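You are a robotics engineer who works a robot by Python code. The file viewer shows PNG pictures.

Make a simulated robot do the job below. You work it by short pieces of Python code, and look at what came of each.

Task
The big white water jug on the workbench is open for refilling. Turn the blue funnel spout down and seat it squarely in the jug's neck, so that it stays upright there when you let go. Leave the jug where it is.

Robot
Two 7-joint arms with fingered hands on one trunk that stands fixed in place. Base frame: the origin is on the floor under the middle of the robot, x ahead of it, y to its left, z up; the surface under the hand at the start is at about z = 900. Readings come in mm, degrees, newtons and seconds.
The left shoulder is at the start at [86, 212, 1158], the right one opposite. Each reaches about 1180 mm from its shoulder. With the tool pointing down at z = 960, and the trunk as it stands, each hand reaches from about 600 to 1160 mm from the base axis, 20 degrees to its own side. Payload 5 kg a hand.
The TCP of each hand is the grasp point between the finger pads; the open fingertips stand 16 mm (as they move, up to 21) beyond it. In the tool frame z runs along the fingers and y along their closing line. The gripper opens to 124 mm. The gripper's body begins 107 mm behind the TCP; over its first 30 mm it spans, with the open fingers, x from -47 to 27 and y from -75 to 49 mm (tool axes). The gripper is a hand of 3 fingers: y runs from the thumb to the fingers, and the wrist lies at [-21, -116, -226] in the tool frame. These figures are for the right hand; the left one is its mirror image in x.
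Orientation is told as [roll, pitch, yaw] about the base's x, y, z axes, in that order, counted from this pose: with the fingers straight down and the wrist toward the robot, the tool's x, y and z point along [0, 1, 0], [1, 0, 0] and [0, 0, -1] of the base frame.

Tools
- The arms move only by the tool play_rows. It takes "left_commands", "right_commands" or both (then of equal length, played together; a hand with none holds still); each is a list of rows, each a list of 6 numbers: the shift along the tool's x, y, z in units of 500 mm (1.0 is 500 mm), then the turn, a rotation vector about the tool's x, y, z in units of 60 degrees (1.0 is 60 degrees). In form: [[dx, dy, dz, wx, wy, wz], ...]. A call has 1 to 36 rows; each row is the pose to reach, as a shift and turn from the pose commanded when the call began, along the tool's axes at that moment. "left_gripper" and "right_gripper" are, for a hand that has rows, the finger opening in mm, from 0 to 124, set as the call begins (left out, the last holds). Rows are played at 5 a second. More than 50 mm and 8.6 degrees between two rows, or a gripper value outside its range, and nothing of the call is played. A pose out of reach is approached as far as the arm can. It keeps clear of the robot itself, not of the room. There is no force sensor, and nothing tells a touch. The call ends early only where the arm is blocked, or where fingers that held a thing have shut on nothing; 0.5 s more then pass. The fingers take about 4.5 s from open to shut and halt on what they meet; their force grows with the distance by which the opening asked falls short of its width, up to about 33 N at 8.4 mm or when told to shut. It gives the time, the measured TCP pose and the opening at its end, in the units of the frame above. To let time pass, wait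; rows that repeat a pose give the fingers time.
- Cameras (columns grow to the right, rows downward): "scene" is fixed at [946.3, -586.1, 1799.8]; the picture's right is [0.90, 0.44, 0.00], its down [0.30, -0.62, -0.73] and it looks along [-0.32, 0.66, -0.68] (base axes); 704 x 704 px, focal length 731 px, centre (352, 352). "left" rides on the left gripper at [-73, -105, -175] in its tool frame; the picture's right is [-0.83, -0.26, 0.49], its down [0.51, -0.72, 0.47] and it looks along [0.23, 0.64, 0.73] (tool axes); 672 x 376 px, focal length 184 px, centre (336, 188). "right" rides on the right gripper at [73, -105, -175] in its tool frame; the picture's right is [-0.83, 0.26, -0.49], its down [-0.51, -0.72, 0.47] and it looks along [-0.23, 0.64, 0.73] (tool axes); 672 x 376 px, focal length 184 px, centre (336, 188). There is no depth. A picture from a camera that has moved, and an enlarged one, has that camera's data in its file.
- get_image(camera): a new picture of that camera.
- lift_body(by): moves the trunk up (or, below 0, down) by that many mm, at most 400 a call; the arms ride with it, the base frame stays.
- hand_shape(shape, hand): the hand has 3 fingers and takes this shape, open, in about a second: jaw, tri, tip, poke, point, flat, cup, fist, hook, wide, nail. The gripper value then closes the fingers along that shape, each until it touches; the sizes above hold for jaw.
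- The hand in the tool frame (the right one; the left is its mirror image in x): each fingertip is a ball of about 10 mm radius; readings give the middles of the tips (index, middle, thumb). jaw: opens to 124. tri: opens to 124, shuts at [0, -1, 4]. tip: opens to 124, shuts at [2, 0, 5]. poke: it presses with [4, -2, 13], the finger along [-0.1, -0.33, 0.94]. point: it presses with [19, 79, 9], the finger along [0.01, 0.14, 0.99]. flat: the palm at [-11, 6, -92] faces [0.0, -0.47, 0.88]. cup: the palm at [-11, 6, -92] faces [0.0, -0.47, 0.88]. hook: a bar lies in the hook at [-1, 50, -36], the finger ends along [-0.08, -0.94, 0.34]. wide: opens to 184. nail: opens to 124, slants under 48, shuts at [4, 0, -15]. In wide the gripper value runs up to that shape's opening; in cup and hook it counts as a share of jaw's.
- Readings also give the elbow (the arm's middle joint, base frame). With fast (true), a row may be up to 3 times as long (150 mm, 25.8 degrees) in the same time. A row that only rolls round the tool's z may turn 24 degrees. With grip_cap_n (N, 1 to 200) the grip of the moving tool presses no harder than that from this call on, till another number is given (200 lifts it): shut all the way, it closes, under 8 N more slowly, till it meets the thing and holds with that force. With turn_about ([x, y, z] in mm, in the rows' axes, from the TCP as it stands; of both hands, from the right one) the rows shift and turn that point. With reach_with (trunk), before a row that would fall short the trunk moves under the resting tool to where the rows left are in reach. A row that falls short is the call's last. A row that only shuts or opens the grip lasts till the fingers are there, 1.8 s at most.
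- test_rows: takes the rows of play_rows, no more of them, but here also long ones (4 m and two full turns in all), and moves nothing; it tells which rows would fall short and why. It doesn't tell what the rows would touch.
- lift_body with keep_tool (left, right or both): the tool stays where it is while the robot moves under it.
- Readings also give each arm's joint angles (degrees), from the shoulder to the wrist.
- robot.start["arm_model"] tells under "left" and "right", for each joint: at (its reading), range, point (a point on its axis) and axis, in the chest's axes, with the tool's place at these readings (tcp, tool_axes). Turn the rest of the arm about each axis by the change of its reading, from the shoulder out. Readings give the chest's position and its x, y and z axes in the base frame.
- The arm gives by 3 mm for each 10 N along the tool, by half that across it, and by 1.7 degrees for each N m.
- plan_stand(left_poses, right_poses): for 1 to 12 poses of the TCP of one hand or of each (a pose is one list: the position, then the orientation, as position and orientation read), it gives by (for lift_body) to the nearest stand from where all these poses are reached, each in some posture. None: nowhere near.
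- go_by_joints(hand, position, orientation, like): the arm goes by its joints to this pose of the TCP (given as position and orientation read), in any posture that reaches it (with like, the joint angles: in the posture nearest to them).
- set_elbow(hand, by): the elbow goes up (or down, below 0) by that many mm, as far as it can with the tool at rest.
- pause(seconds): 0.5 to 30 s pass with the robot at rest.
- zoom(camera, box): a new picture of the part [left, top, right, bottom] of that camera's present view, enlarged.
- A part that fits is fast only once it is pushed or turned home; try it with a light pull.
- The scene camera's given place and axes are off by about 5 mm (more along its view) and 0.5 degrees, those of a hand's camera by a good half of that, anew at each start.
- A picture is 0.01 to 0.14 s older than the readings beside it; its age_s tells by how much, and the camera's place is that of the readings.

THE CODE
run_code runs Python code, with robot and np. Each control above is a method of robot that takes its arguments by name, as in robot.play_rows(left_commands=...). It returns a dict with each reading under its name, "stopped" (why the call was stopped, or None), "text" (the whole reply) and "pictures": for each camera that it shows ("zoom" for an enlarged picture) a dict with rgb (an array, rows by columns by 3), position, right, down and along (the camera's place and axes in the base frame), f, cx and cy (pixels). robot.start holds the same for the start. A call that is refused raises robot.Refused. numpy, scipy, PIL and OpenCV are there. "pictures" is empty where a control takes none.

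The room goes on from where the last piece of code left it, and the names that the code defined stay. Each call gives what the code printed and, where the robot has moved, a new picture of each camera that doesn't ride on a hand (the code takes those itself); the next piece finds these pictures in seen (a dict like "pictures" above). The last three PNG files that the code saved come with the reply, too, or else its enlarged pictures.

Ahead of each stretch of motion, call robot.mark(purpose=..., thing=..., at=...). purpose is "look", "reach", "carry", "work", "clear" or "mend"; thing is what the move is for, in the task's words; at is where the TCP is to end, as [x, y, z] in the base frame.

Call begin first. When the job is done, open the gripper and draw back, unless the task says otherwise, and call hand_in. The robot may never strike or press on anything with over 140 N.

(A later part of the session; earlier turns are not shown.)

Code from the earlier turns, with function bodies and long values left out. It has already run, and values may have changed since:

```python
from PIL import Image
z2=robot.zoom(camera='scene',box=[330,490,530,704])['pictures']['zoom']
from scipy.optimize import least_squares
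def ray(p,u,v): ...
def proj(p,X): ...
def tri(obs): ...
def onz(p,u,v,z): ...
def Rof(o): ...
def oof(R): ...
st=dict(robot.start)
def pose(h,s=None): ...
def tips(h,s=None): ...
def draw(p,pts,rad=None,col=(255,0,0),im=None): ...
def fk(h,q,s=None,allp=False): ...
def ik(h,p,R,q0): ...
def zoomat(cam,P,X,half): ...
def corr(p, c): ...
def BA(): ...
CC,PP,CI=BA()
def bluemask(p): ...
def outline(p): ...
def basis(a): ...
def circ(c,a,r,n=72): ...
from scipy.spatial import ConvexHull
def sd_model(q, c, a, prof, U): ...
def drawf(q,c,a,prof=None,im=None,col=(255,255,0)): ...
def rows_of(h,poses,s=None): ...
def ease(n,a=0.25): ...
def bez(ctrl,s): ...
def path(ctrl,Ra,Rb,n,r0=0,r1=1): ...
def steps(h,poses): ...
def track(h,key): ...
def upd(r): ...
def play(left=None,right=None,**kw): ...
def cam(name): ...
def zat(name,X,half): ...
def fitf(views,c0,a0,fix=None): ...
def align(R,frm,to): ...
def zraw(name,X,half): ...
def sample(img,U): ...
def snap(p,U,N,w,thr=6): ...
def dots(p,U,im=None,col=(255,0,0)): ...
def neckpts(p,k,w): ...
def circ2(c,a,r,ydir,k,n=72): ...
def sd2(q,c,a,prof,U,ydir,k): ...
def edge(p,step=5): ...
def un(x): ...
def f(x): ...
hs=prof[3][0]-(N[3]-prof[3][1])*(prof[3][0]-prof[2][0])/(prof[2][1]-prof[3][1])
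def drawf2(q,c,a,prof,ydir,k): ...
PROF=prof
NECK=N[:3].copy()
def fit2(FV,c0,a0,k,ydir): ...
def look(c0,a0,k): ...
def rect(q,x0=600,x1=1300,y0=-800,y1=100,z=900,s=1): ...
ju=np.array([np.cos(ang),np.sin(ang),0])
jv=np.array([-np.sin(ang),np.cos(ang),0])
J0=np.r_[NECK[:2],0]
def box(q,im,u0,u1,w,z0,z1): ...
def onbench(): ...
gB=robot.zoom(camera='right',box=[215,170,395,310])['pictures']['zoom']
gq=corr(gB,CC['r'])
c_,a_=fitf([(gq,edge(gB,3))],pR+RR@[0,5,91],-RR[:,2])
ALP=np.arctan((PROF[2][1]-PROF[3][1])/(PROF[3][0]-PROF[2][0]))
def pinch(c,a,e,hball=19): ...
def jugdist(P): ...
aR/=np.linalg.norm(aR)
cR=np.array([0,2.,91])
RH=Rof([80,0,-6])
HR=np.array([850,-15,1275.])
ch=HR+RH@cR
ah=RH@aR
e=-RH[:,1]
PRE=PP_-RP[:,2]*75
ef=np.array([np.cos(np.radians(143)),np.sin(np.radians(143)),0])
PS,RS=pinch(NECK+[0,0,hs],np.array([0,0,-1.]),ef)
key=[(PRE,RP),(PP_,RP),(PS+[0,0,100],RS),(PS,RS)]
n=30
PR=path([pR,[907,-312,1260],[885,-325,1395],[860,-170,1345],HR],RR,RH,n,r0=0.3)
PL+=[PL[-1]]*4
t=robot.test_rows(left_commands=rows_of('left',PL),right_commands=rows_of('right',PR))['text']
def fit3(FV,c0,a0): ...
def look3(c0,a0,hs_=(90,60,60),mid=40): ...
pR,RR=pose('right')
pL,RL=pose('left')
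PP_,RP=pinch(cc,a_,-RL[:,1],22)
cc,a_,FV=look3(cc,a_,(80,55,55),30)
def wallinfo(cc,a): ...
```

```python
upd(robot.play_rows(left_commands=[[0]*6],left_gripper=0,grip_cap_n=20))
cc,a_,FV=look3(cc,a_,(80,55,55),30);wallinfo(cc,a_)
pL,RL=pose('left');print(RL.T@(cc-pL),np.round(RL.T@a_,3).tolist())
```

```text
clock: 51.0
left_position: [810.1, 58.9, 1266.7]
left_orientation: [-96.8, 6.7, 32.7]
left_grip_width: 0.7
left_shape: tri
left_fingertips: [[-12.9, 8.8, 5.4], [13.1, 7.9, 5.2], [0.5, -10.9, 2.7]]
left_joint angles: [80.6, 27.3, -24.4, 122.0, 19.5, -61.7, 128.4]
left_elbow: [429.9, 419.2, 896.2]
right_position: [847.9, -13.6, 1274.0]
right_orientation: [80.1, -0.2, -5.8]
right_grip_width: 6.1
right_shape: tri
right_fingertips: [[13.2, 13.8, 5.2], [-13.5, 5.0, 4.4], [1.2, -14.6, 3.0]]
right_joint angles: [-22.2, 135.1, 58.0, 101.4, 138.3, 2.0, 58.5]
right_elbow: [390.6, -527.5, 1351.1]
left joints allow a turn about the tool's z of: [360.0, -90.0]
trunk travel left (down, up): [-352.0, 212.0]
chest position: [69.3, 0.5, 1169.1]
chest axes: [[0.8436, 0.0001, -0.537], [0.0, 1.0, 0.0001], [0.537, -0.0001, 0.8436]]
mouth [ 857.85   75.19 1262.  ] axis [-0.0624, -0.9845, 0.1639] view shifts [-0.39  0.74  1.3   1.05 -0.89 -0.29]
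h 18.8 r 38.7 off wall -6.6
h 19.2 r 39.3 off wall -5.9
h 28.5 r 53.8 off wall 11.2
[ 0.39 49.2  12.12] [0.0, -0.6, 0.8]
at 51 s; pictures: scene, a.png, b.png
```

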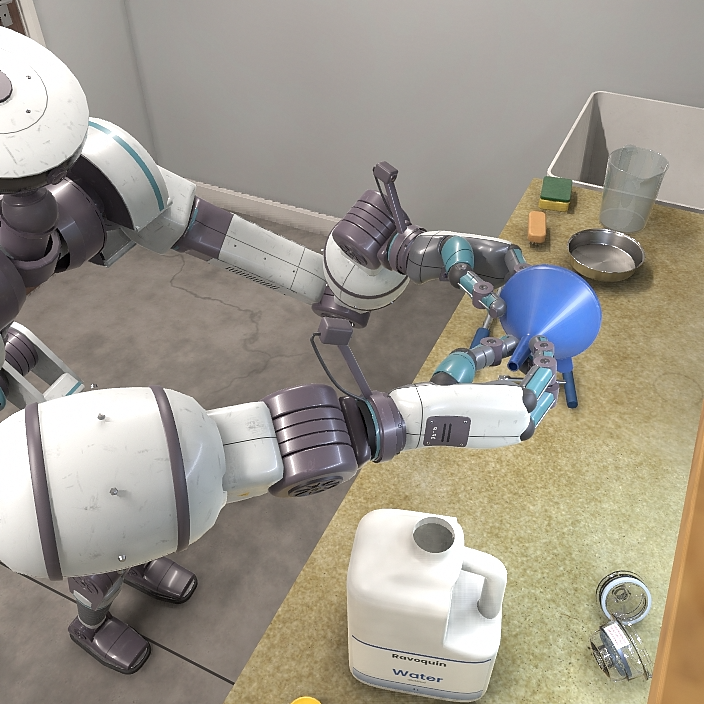

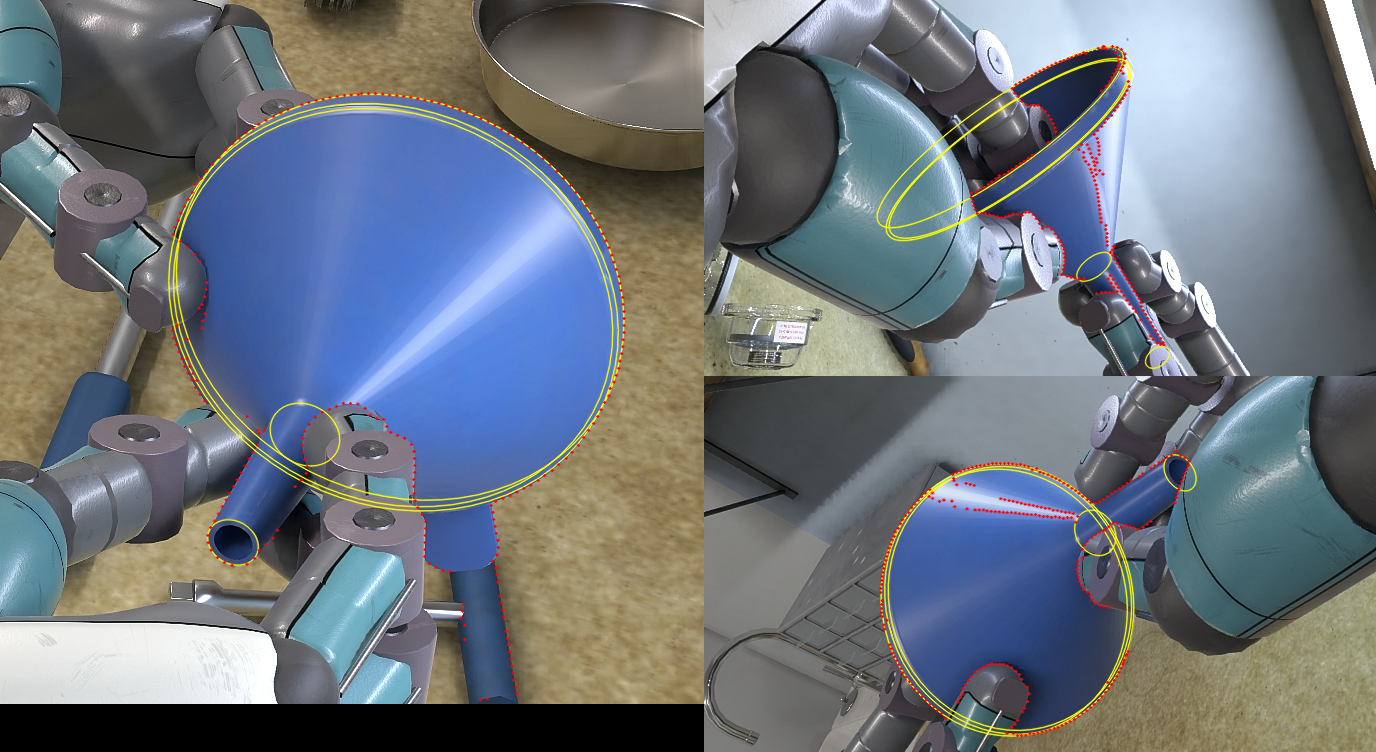

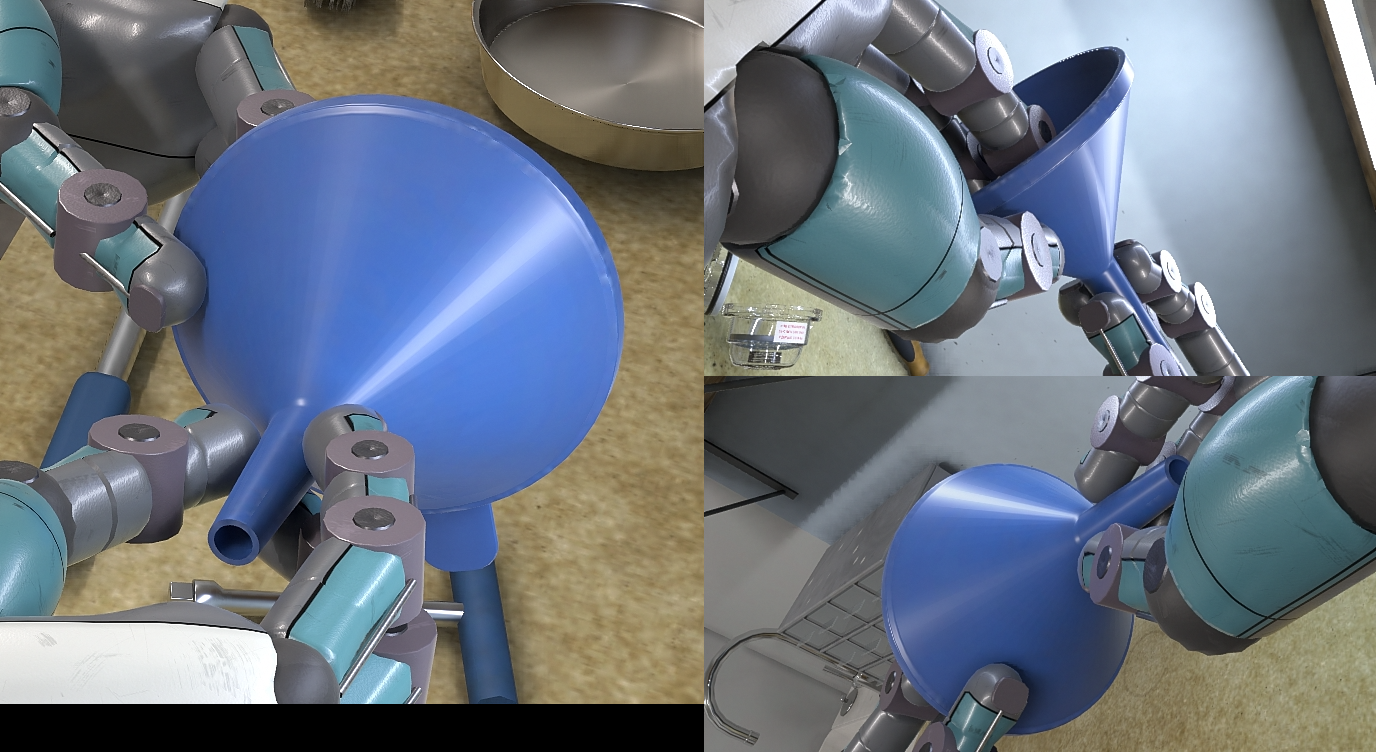

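```python
pR,RR=pose('right')
robot.mark(purpose='clear',thing='blue funnel',at=[800.,-400.,1330.])
upd(robot.play_rows(right_commands=[[0]*6],right_gripper=15))
cc,a_,FV=look3(cc,a_,(80,55,55),30);wallinfo(cc,a_)
pL,RL=pose('left');print(RL.T@(cc-pL),np.round(RL.T@a_,3).tolist())
print([round(float(np.linalg.norm(np.cross(t-cc,a_))),1) for t in tips('right')])
```

```text
clock: 52.4
left_position: [809.7, 59.1, 1266.8]
left_orientation: [-96.8, 6.7, 32.7]
left_grip_width: 0.6
left_shape: tri
left_fingertips: [[-12.6, 9.1, 5.2], [13.1, 7.9, 5.2], [0.5, -10.9, 2.7]]
left_joint angles: [80.6, 27.4, -24.4, 122.0, 19.5, -61.7, 128.3]
left_elbow: [427.4, 419.8, 895.9]
right_position: [847.9, -13.5, 1274.4]
right_orientation: [80.1, -0.3, -5.9]
right_grip_width: 15.3
right_shape: tri
right_fingertips: [[13.3, 17.6, 5.1], [-12.9, 11.3, 4.3], [1.2, -18.8, 3.5]]
right_joint angles: [-22.2, 135.1, 58.0, 101.4, 138.3, 2.0, 58.5]
right_elbow: [390.6, -527.5, 1351.1]
right joints allow a turn about the tool's z of: [100.0, -20.0]
trunk travel left (down, up): [-352.0, 212.0]
chest position: [69.2, 0.7, 1169.2]
chest axes: [[0.8436, 0.0, -0.5369], [0.0, 1.0, 0.0], [0.5369, 0.0, 0.8436]]
mouth [ 857.88   74.39 1261.43] axis [-0.0781, -0.9818, 0.1729] view shifts [-0.38  0.63  0.85  1.24 -1.21 -0.56]
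h 18.3 r 38.9 off wall -6.7
h 18.9 r 39.3 off wall -6.1
h 28.5 r 53.8 off wall 11.3
[ 1.2  49.1  13.11] [-0.009, -0.612, 0.791]
[18.3, 17.5, 21.7]
at 52 s; pictures: scene, a.png, b.png
```

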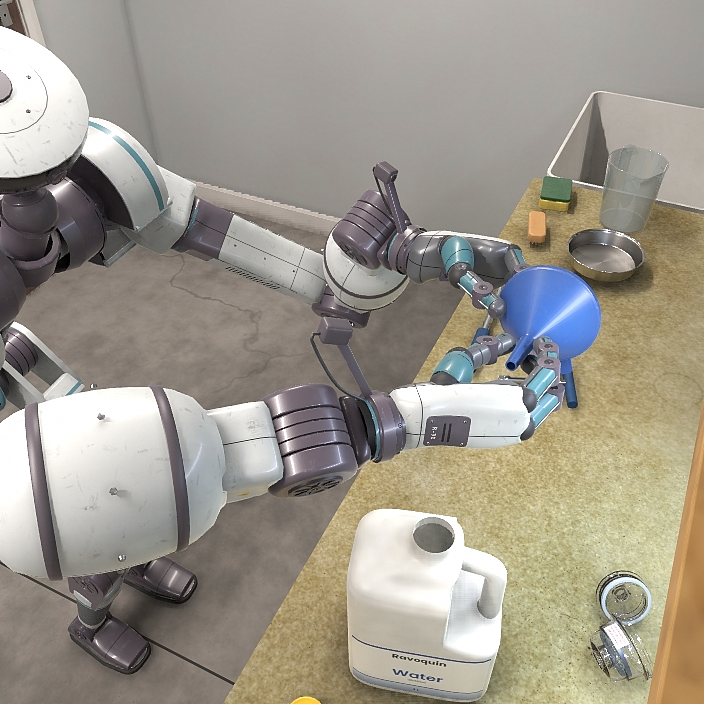

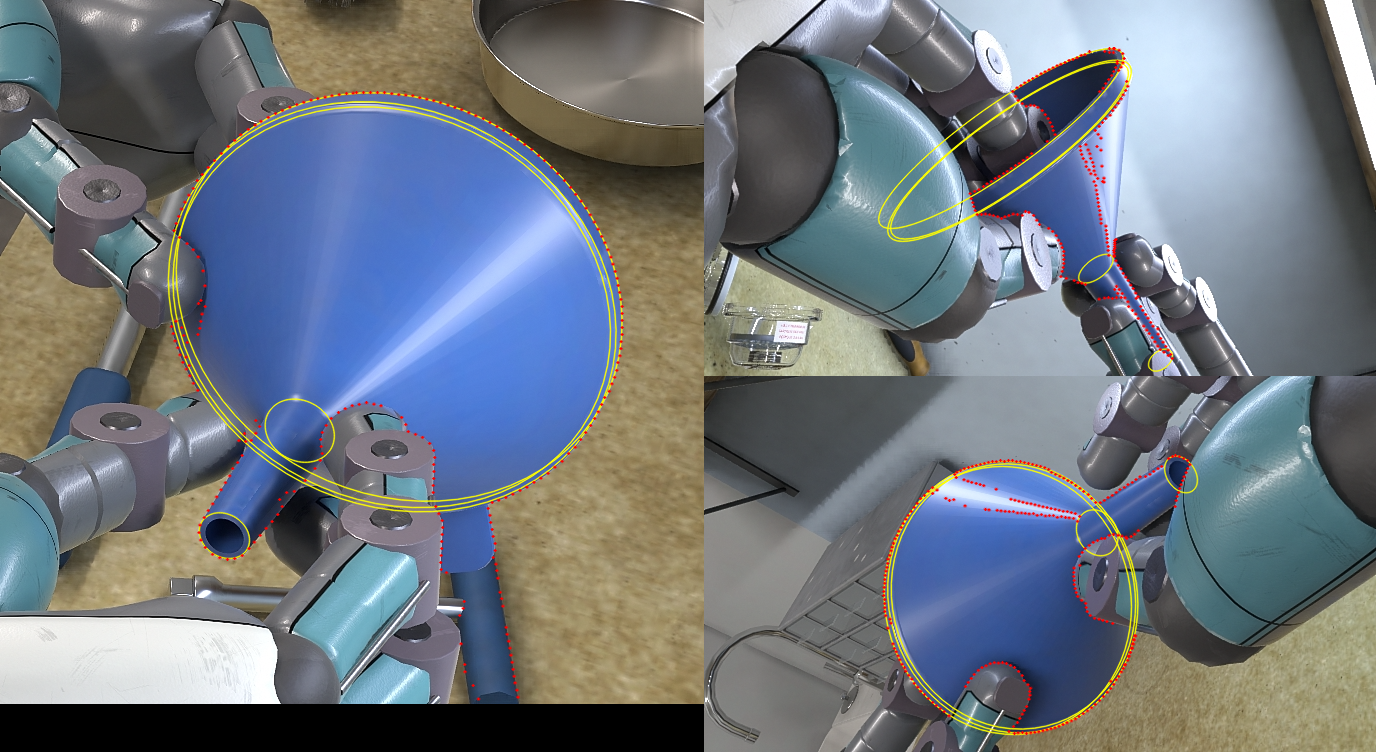

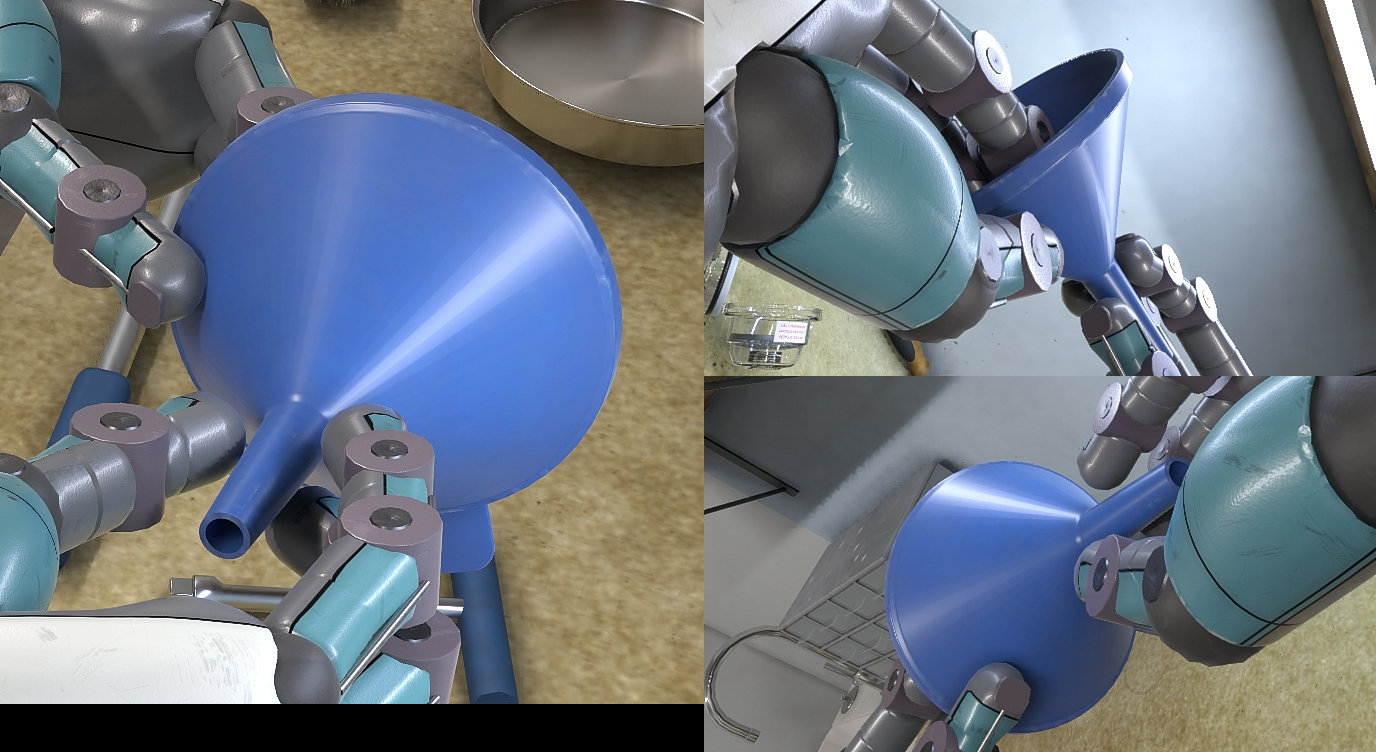

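```python
pL,RL=pose('left');pR,RR=pose('right');cL=RL.T@(cc-pL);aL=RL.T@a_
RS2=align(RS,RS@aL,[0,0,-1]);HOV=NECK+[0,0,147]-RS2@cL;print(HOV,oof(RS2))
RB=np.array([690,-335,1290.]);RRB=Rof([55,0,-6])
def camat(h,p,R):
    sx=1 if h=='right' else -1
    return dict(position=p+R@[73*sx,-105,-175],right=R@[-.83,.26*sx,-.49*sx],down=R@[-.51*sx,-.72,.47],along=R@[-.23*sx,.64,.73],f=184.4,cx=336,cy=188)
q=camat('right',RB,RRB);print(q['position'],proj(q,[NECK,NECK+[0,0,55],NECK+[40,-40,55],NECK+[0,0,147]]))
n=36
PR=path([pR,pR+a_*130,pR+a_*210+[-40,0,0],RB],RR,RRB,18,r0=0.25);PR=[(pR,RR)]*2+PR;PR+=[PR[-1]]*(n-len(PR))
PL=path([pL,pL+[0,-50,45],HOV+[0,25,35],HOV],RL,RS2,n-7);PL=[(pL,RL)]*7+PL
hp=np.array([[12,25,5],[-12,25,5],[0,-25,3],[12,70,5],[-12,70,5],[0,-70,3],[0,0,-90],[73,-105,-175]])
for (p,R),(p2,R2_) in list(zip(PL,PR))[::2]:
    Fp=np.vstack([circ(p+R@cL,R@aL,57.4),[p+R@(cL+aL*125)]]);Hp=p2+hp@R2_.T
    print('tip',Fp[-1],'jug',round(jugdist(Fp)),'hand',round(np.linalg.norm(Fp[:,None]-Hp,axis=2).min()),'R',p2.round(0),round(jugdist(Hp)))
print(steps('left',PL),steps('right',PR))
print(robot.test_rows(left_commands=rows_of('left',PL),right_commands=rows_of('right',PR))['text'])
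track('right',[(RB,RRB)])
```

```text
[ 788.83 -155.12 1283.42] [  0.62 -37.75 -37.37]
[ 574.97 -424.95 1450.17] [[311.73 214.68]
 [300.   199.99]
 [319.47 184.52]
 [275.49 169.3 ]]
tip [ 848.12  -48.34 1283.04] jug 160 hand 47 R [ 848.  -14. 1274.] 141
tip [ 848.12  -48.34 1283.04] jug 160 hand 43 R [ 848.  -18. 1275.] 140
tip [ 848.12  -48.34 1283.04] jug 160 hand 23 R [ 844.  -49. 1281.] 140
tip [ 848.12  -48.34 1283.04] jug 160 hand 47 R [ 835.  -95. 1288.] 131
tip [ 847.08  -52.23 1282.96] jug 158 hand 88 R [ 820. -143. 1295.] 125
tip [ 844.1   -63.25 1281.79] jug 151 hand 123 R [ 799. -188. 1299.] 129
tip [ 839.71  -79.1  1277.98] jug 139 hand 153 R [ 773. -230. 1300.] 132
tip [ 834.98  -96.07 1271.48] jug 126 hand 177 R [ 743. -271. 1298.] 143
tip [ 830.7  -111.74 1263.33] jug 113 hand 202 R [ 713. -308. 1294.] 162
tip [ 827.08 -125.82 1254.18] jug 101 hand 217 R [ 693. -332. 1291.] 172
tip [ 824.21 -138.28 1244.49] jug 89 hand 210 R [ 690. -335. 1290.] 173
tip [ 822.17 -149.19 1234.6 ] jug 78 hand 202 R [ 690. -335. 1290.] 173
tip [ 821.   -158.68 1224.74] jug 68 hand 197 R [ 690. -335. 1290.] 173
tip [ 820.71 -166.88 1214.98] jug 58 hand 189 R [ 690. -335. 1290.] 173
tip [ 821.35 -173.91 1205.15] jug 48 hand 161 R [ 690. -335. 1290.] 173
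tip [ 822.91 -179.41 1195.06] jug 38 hand 134 R [ 690. -335. 1290.] 173
tip [ 824.98 -182.3  1185.52] jug 29 hand 115 R [ 690. -335. 1290.] 173
tip [ 826.62 -182.57 1179.03] jug 22 hand 107 R [ 690. -335. 1290.] 173
(np.float64(9.644688710848744), np.float64(4.382799048523582)) (np.float64(24.98882325720557), np.float64(2.8293557342889013))
every row is in reach
left fingertips at the last pose, as now bent (base frame): [[790.0, -170.0, 1285.0], [806.0, -150.0, 1285.0], [784.0, -150.0, 1275.0]]
right fingertips at the last pose, as now bent (base frame): [[710.0, -326.0, 1300.0], [703.0, -342.0, 1278.0], [673.0, -332.0, 1291.0]]
   right [ 690. -335. 1290.] [55.  0. -6.] q [  6. 102.  49. 106. 125. -47.  47.] err 0.0 elbow [ 164. -673. 1260.]
at 52 s; pictures: scene
```

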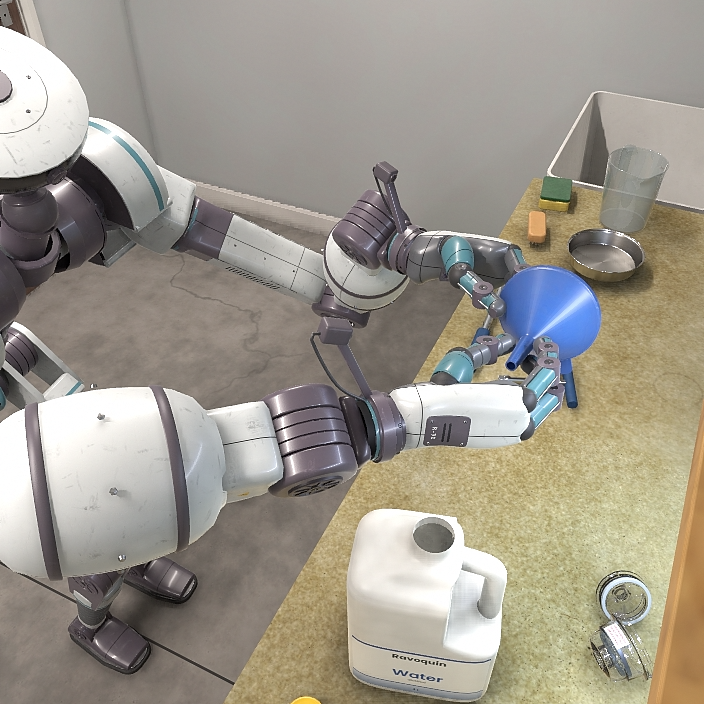

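```python
RB=np.array([675,-345,1240.]);RRB=Rof([50,0,-6])
q=camat('right',RB,RRB);print(q['position'],proj(q,[NECK,NECK+[0,0,55],NECK+[40,-40,55],NECK+[0,0,147]]))
PR=path([pR,pR+a_*130,pR+a_*210+[-40,0,0],RB],RR,RRB,18,r0=0.25);PR=[(pR,RR)]*2+PR;PR+=[PR[-1]]*(n-len(PR))
print(min(jugdist(p2+hp@R2_.T) for p2,R2_ in PR))
t=robot.test_rows(left_commands=rows_of('left',PL),right_commands=rows_of('right',PR))['text'];assert 'every row is in reach' in t,t
robot.mark(purpose='carry',thing='blue funnel',at=list(map(float,HOV-[0,0,92])))
play(left=PL,right=PR,right_gripper=120)
pL,RL=pose('left');print(pL+RL@cL,RL@aL)
cc,a_,FV=look3(pL+RL@cL,RL@aL,(95,65,52),60);wallinfo(cc,a_)
print(RL.T@(cc-pL),np.round(RL.T@a_,3).tolist(),'tip-neck',cc+a_*125-NECK)
```

```text
[ 561.47 -420.68 1408.41] [[293.7  192.86]
 [281.48 175.25]
 [303.36 160.66]
 [255.16 137.32]]
117.98689849332852
L steps (np.float64(9.644688710848744), np.float64(4.382799048523582))
R steps (np.float64(26.57123469494421), np.float64(3.392884512916311))
clock: 62.5
left_position: [789.3, -154.5, 1283.6]
left_orientation: [0.2, -37.6, -37.1]
left_grip_width: 1.5
left_shape: tri
left_fingertips: [[-11.2, 10.4, 5.1], [13.1, 8.6, 4.6], [0.5, -10.9, 2.7]]
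left_joint angles: [125.5, 25.5, -64.2, 104.9, 48.0, -60.1, 47.8]
left_elbow: [529.5, 388.5, 1197.2]
right_position: [676.6, -346.8, 1240.4]
right_orientation: [49.8, 0.2, -5.9]
right_grip_width: 115.9
right_shape: tri
right_fingertips: [[12.7, 69.3, 4.7], [-12.1, 70.1, 4.9], [-0.5, -71.7, 2.9]]
right_joint angles: [-5.9, 97.6, 61.0, 109.4, 116.8, -51.1, 48.6]
right_elbow: [161.8, -681.3, 1221.0]
left joints allow a turn about the tool's z of: [200.0, -130.0]
right joints allow a turn about the tool's z of: [150.0, -50.0]
trunk travel left (down, up): [-352.0, 212.0]
chest position: [70.7, -0.3, 1169.3]
chest axes: [[0.8432, 0.0, -0.5377], [0.0, 1.0, 0.0001], [0.5377, -0.0001, 0.8432]]
[ 827.46 -181.79 1303.17] [-0.01 -0.   -1.  ]
mouth [ 828.55 -181.18 1300.86] axis [-0.0279, 0.0145, -0.9995] view shifts [ 0.91  0.57  1.31  0.2  -0.77 -1.16]
h 16.2 r 38.0 off wall -8.7
h 16.7 r 38.8 off wall -7.7
h 27.7 r 53.6 off wall 10.7
[ 2.34 48.09 15.25] [-0.008, -0.634, 0.773] tip-neck [-1.81  3.11 19.8 ]
at 62 s; pictures: scene, a.png, b.png
```

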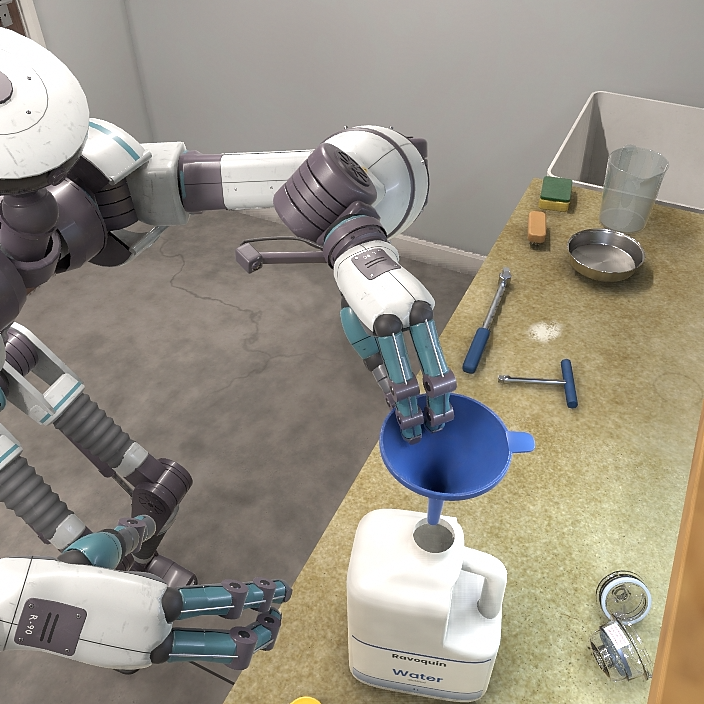

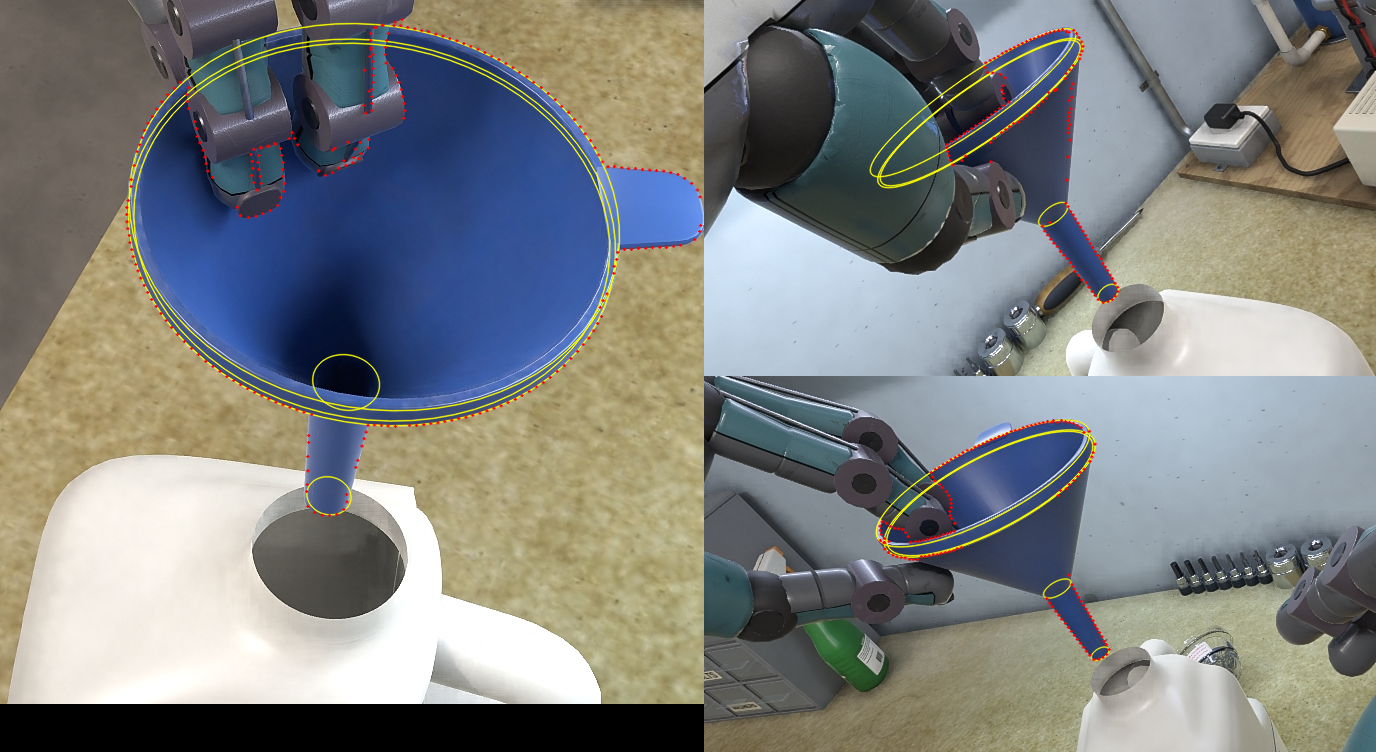

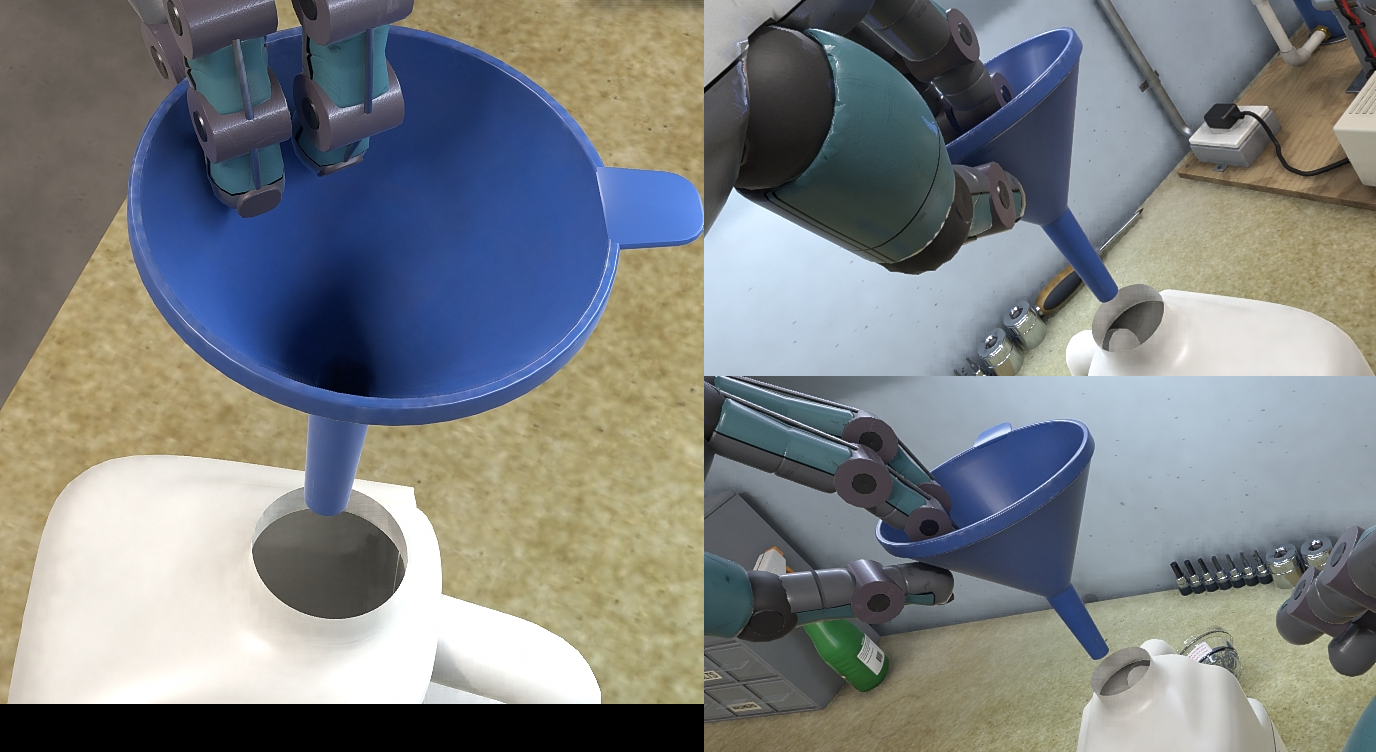

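```python
def neckshift(kk,p,w=5):
    U,_=neckpts(p,kk,w)
    def f(s):
        q=corr(p,CC[kk]+np.r_[s,0,0,0,0]);E=ConvexHull(proj(q,circ(NECK,[0,0,1.],21.05))).equations
        return (U@E[:,:2].T+E[:,2]).max(1)
    r=least_squares(f,[0,0],loss='cauchy',f_scale=1.5);r=least_squares(f,r.x,loss='cauchy',f_scale=.4);return r.x,(np.abs(r.fun)<.7).sum()
for kk,p,U in FV:
    s,m=neckshift(kk,p);print(kk,s,m);CC[kk]=CC[kk]+np.r_[s,0,0,0,0]
cc,a_=fit2(FV,cc,a_,[0,0],np.array([1,0,0.]))
pL,RL=pose('left');cL=RL.T@(cc-pL);aL=RL.T@a_;print(cL,np.round(aL,3).tolist())
RS2=align(RL,a_,[0,0,-1]);SEAT=NECK+[0,0,hs]-RS2@cL;print(SEAT,oof(RS2))
T=SEAT+[0,0,125-hs-10]
play(left=path([pL,T+[0,0,15],T],RL,RS2,6,r1=0.8))
pL,RL=pose('left');print('expected',pL+RL@cL,np.degrees(RL@aL)[:2])
cc,a_,FV=look3(pL+RL@cL,RL@aL,(90,60,45),50)
print(RL.T@(cc-pL),np.round(RL.T@a_,3).tolist(),'tip-neck',cc+a_*125-NECK)
```

```text
s [0.07 0.07] 40
l [ 2.4 -0.3] 36
r [-0.78  0.02] 40
mouth [ 827.5  -181.03 1300.57] tilt deg [-1.84  0.43] seat point - neck [-1.14  1.86 89.65] inl 0.42
[ 1.83 47.17 14.91] [-0.016, -0.634, 0.773]
[ 789.24 -156.09 1192.57] [  1.2  -39.32 -37.72]
L steps (np.float64(6.298000688268582), np.float64(0.594244027057966))
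clock: 64.0
left_position: [788.8, -156.7, 1253.4]
left_orientation: [1.5, -39.2, -37.9]
left_grip_width: 1.5
left_shape: tri
left_fingertips: [[-11.2, 10.4, 5.1], [13.1, 8.6, 4.6], [0.5, -10.9, 2.7]]
left_joint angles: [122.4, 26.1, -64.8, 107.3, 42.9, -58.8, 49.2]
left_elbow: [527.7, 390.4, 1170.5]
right_position: [676.7, -346.6, 1240.1]
right_orientation: [49.8, 0.2, -5.9]
right_grip_width: 115.9
right_shape: tri
right_fingertips: [[12.7, 69.3, 4.7], [-12.1, 70.1, 4.9], [-0.5, -71.7, 2.9]]
right_joint angles: [-5.9, 97.6, 60.9, 109.4, 116.8, -51.1, 48.6]
right_elbow: [161.8, -681.3, 1221.0]
left joints allow a turn about the tool's z of: [200.0, -130.0]
trunk travel left (down, up): [-352.0, 212.0]
chest position: [70.8, -0.2, 1169.4]
chest axes: [[0.8431, 0.0, -0.5377], [0.0, 1.0, 0.0], [0.5377, 0.0, 0.8431]]
expected [ 826.42 -183.17 1271.7 ] [0.05 0.26]
mouth [ 827.77 -183.   1272.92] axis [0.0015, 0.0087, -1.0] view shifts [ 0.19  0.43  0.35  0.08 -0.12 -1.02]
[ 2.8  48.69 14.59] [-0.012, -0.635, 0.772] tip-neck [ 1.09  0.57 -8.19]
at 64 s; pictures: scene, a.png, b.png
```

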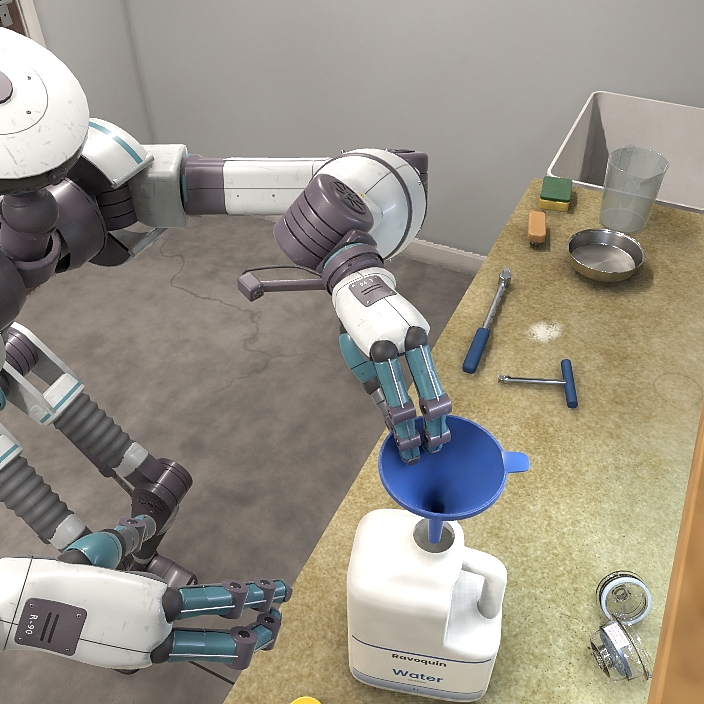

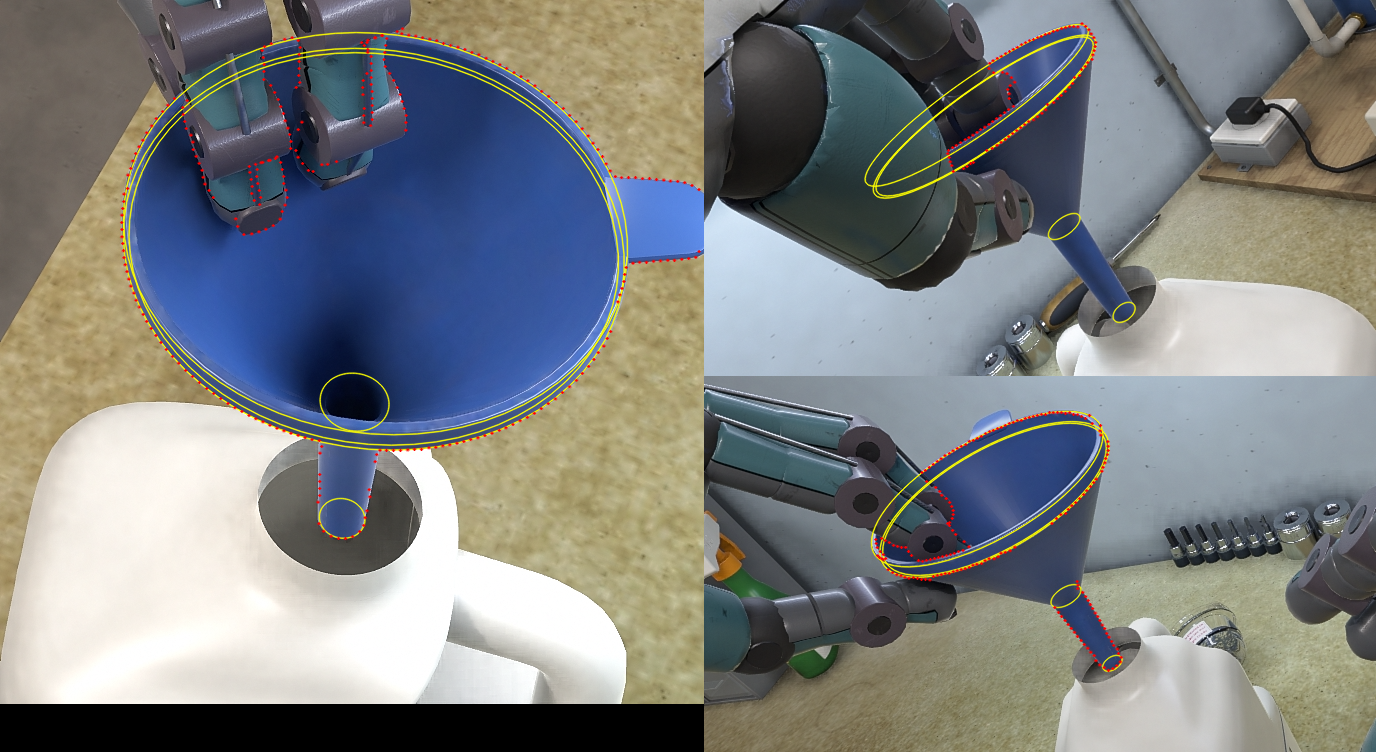

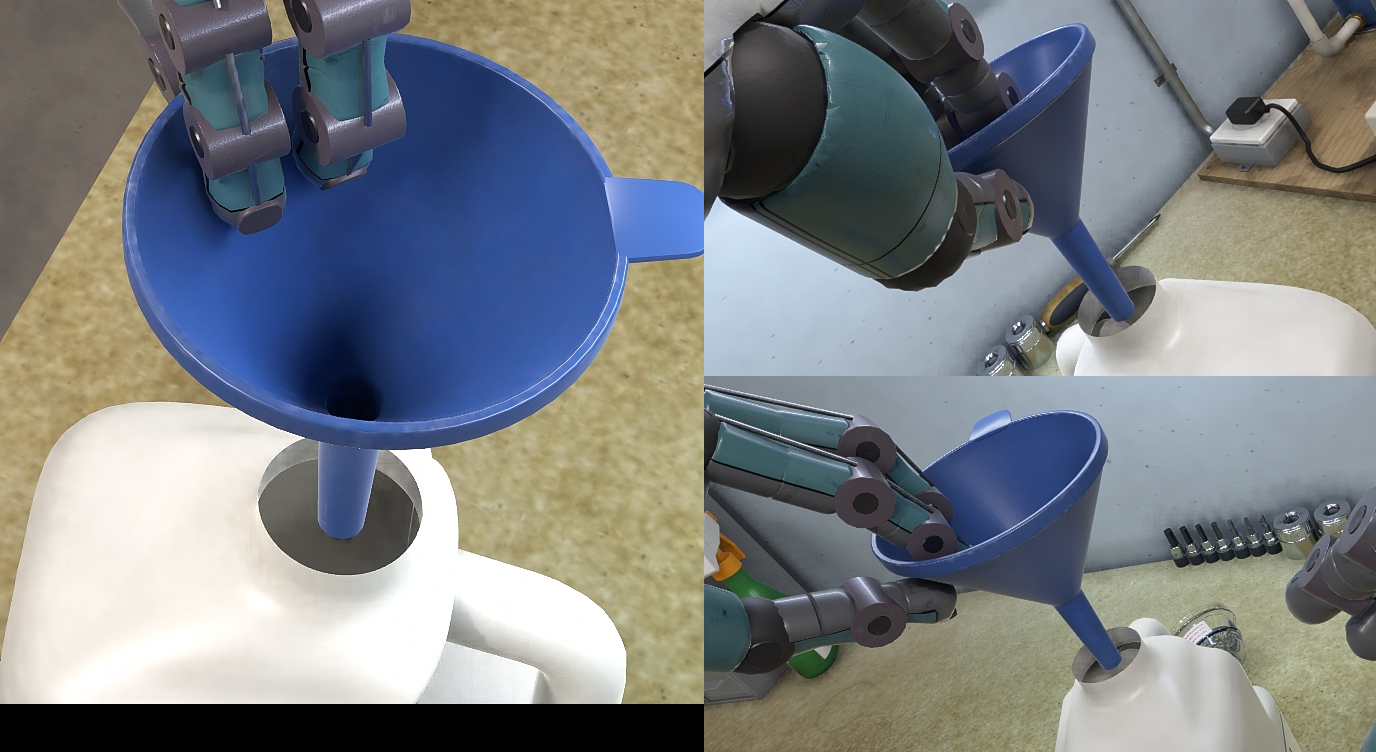

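```python
cL=np.array([2.3,47.9,14.8]);aL=np.array([-0.014,-0.635,0.772]);aL/=np.linalg.norm(aL)
pL,RL=pose('left');RS2=align(RL,RL@aL,[0,0,-1]);SEAT=NECK+[0,0,hs]-RS2@cL
def report():
    global cc,a_,FV
    pL,RL=pose('left');print('expected',pL+RL@cL,np.degrees(RL@aL)[:2])
    cc,a_,FV=look3(pL+RL@cL,RL@aL,(85,55,36),35)
    dev=np.degrees(np.arccos(np.clip(RL.T@a_@aL,-1,1)))
    print('in hand',RL.T@(cc-pL),'dev',round(dev,2),'tilt',np.degrees(a_[:2]),'seat-neck',cc+a_*hs-NECK);return dev,np.linalg.norm(RL.T@(cc-pL)-cL)
play(left=path([pL,SEAT+[0,0,33]],RL,RS2,5))
dev,dd=report()
if dev<1.2 and dd<2.5 and st['stopped'] is None:
    pL,RL=pose('left')
    play(left=path([pL,SEAT+[0,0,6]],RL,RS2,6))
    report()
```

```text
L steps (np.float64(6.9611962822287845), np.float64(0.10426669176516513))
clock: 65.4
left_position: [788.1, -154.9, 1230.4]
left_orientation: [1.4, -40.0, -38.0]
left_grip_width: 0.3
left_shape: tri
left_fingertips: [[-11.0, 8.7, 3.9], [12.0, 9.5, 4.7], [0.2, -12.1, 5.0]]
left_joint angles: [119.6, 26.8, -64.8, 109.0, 39.7, -57.6, 50.2]
left_elbow: [527.5, 398.6, 1149.0]
right_position: [677.1, -346.3, 1241.2]
right_orientation: [49.8, 0.2, -5.9]
right_grip_width: 115.9
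right_shape: tri
right_fingertips: [[12.7, 69.3, 4.7], [-12.1, 70.1, 4.9], [-0.5, -71.7, 2.9]]
right_joint angles: [-5.9, 97.6, 60.9, 109.5, 116.7, -51.1, 48.6]
right_elbow: [161.8, -681.3, 1221.0]
left joints allow a turn about the tool's z of: [200.0, -130.0]
trunk travel left (down, up): [-352.0, 212.0]
chest position: [70.3, -0.1, 1169.3]
chest axes: [[0.8433, -0.0001, -0.5374], [0.0, 1.0, -0.0001], [0.5374, 0.0001, 0.8433]]
expected [ 826.12 -181.23 1249.9 ] [ 0.62 -0.13]
mouth [ 815.47 -174.91 1264.79] axis [0.2327, -0.2993, -0.9254] view shifts [ 0.05  1.   -0.58 -0.21 -0.16 -0.22]
in hand [ 1.19 48.07 -4.53] dev 21.8 tilt [ 13.33 -17.15] seat-neck [ 1.36 -8.84 57.93]
at 65 s; pictures: scene, a.png, b.png
```

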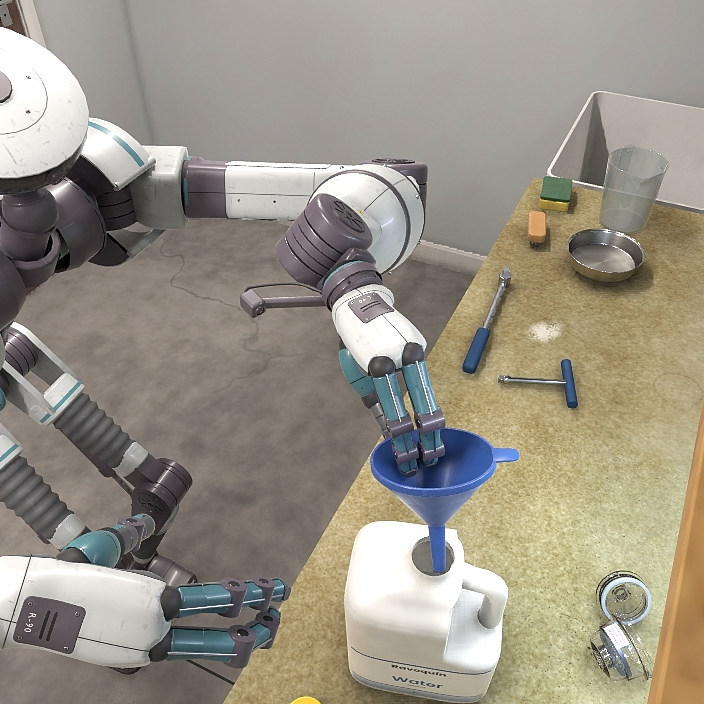

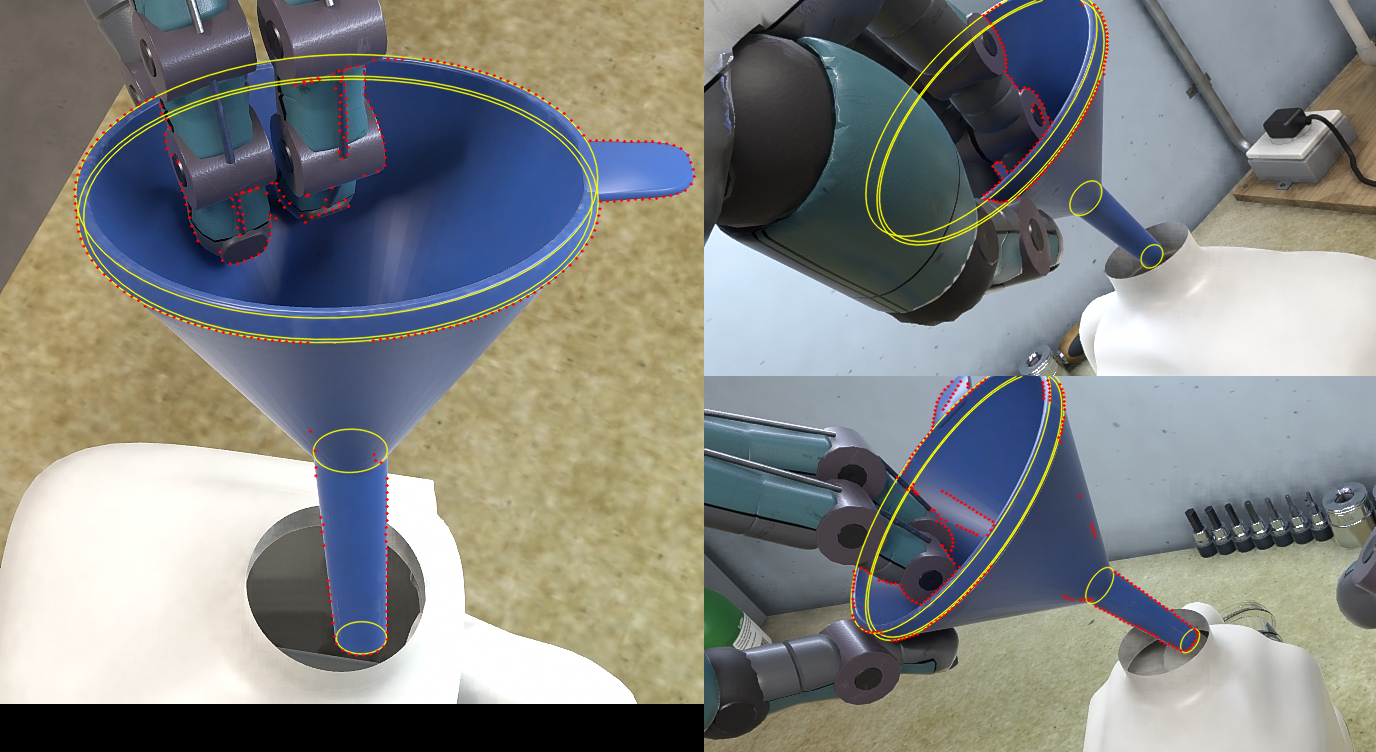

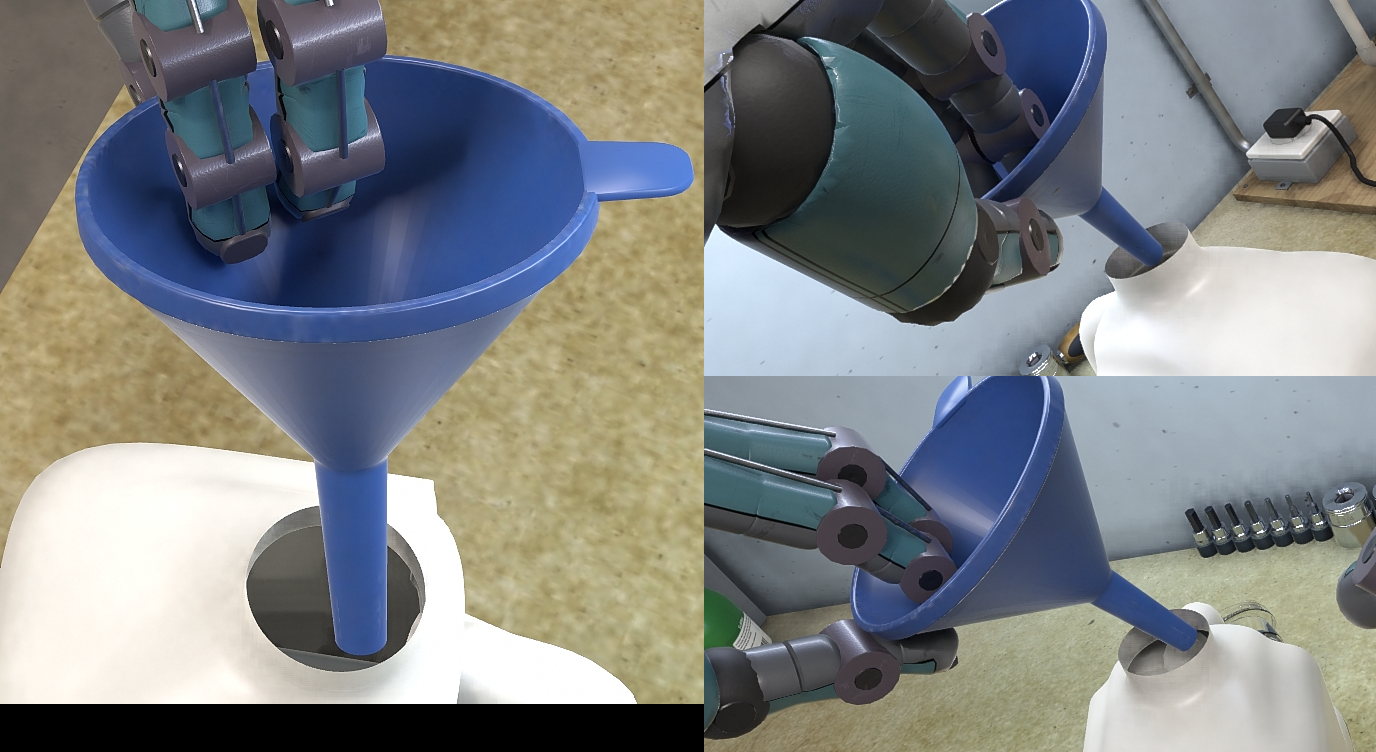

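```python
tp=cc+a_*125;print(tp)
def bright(im,g=0.6): return (255*(im/255.)**g).astype(np.uint8)
k1=zraw('scene',tp,30);k2=zraw('left',tp,16);k3=zraw('right',tp,16)
M=np.zeros((752,1376,3),np.uint8);M[:704,:704]=k1['rgb'];M[:376,704:]=k2['rgb'];M[376:,704:]=k3['rgb'];Image.fromarray(bright(M,.75)).save('a.png')
z2b=robot.zoom(camera='scene',box=[330,490,530,704])['pictures']['zoom']
Image.fromarray(np.hstack([z2['rgb'],z2b['rgb']])).save('b.png')
```

```text
[ 844.56 -212.32 1149.12]
at 65 s; pictures: a.png, b.png
```

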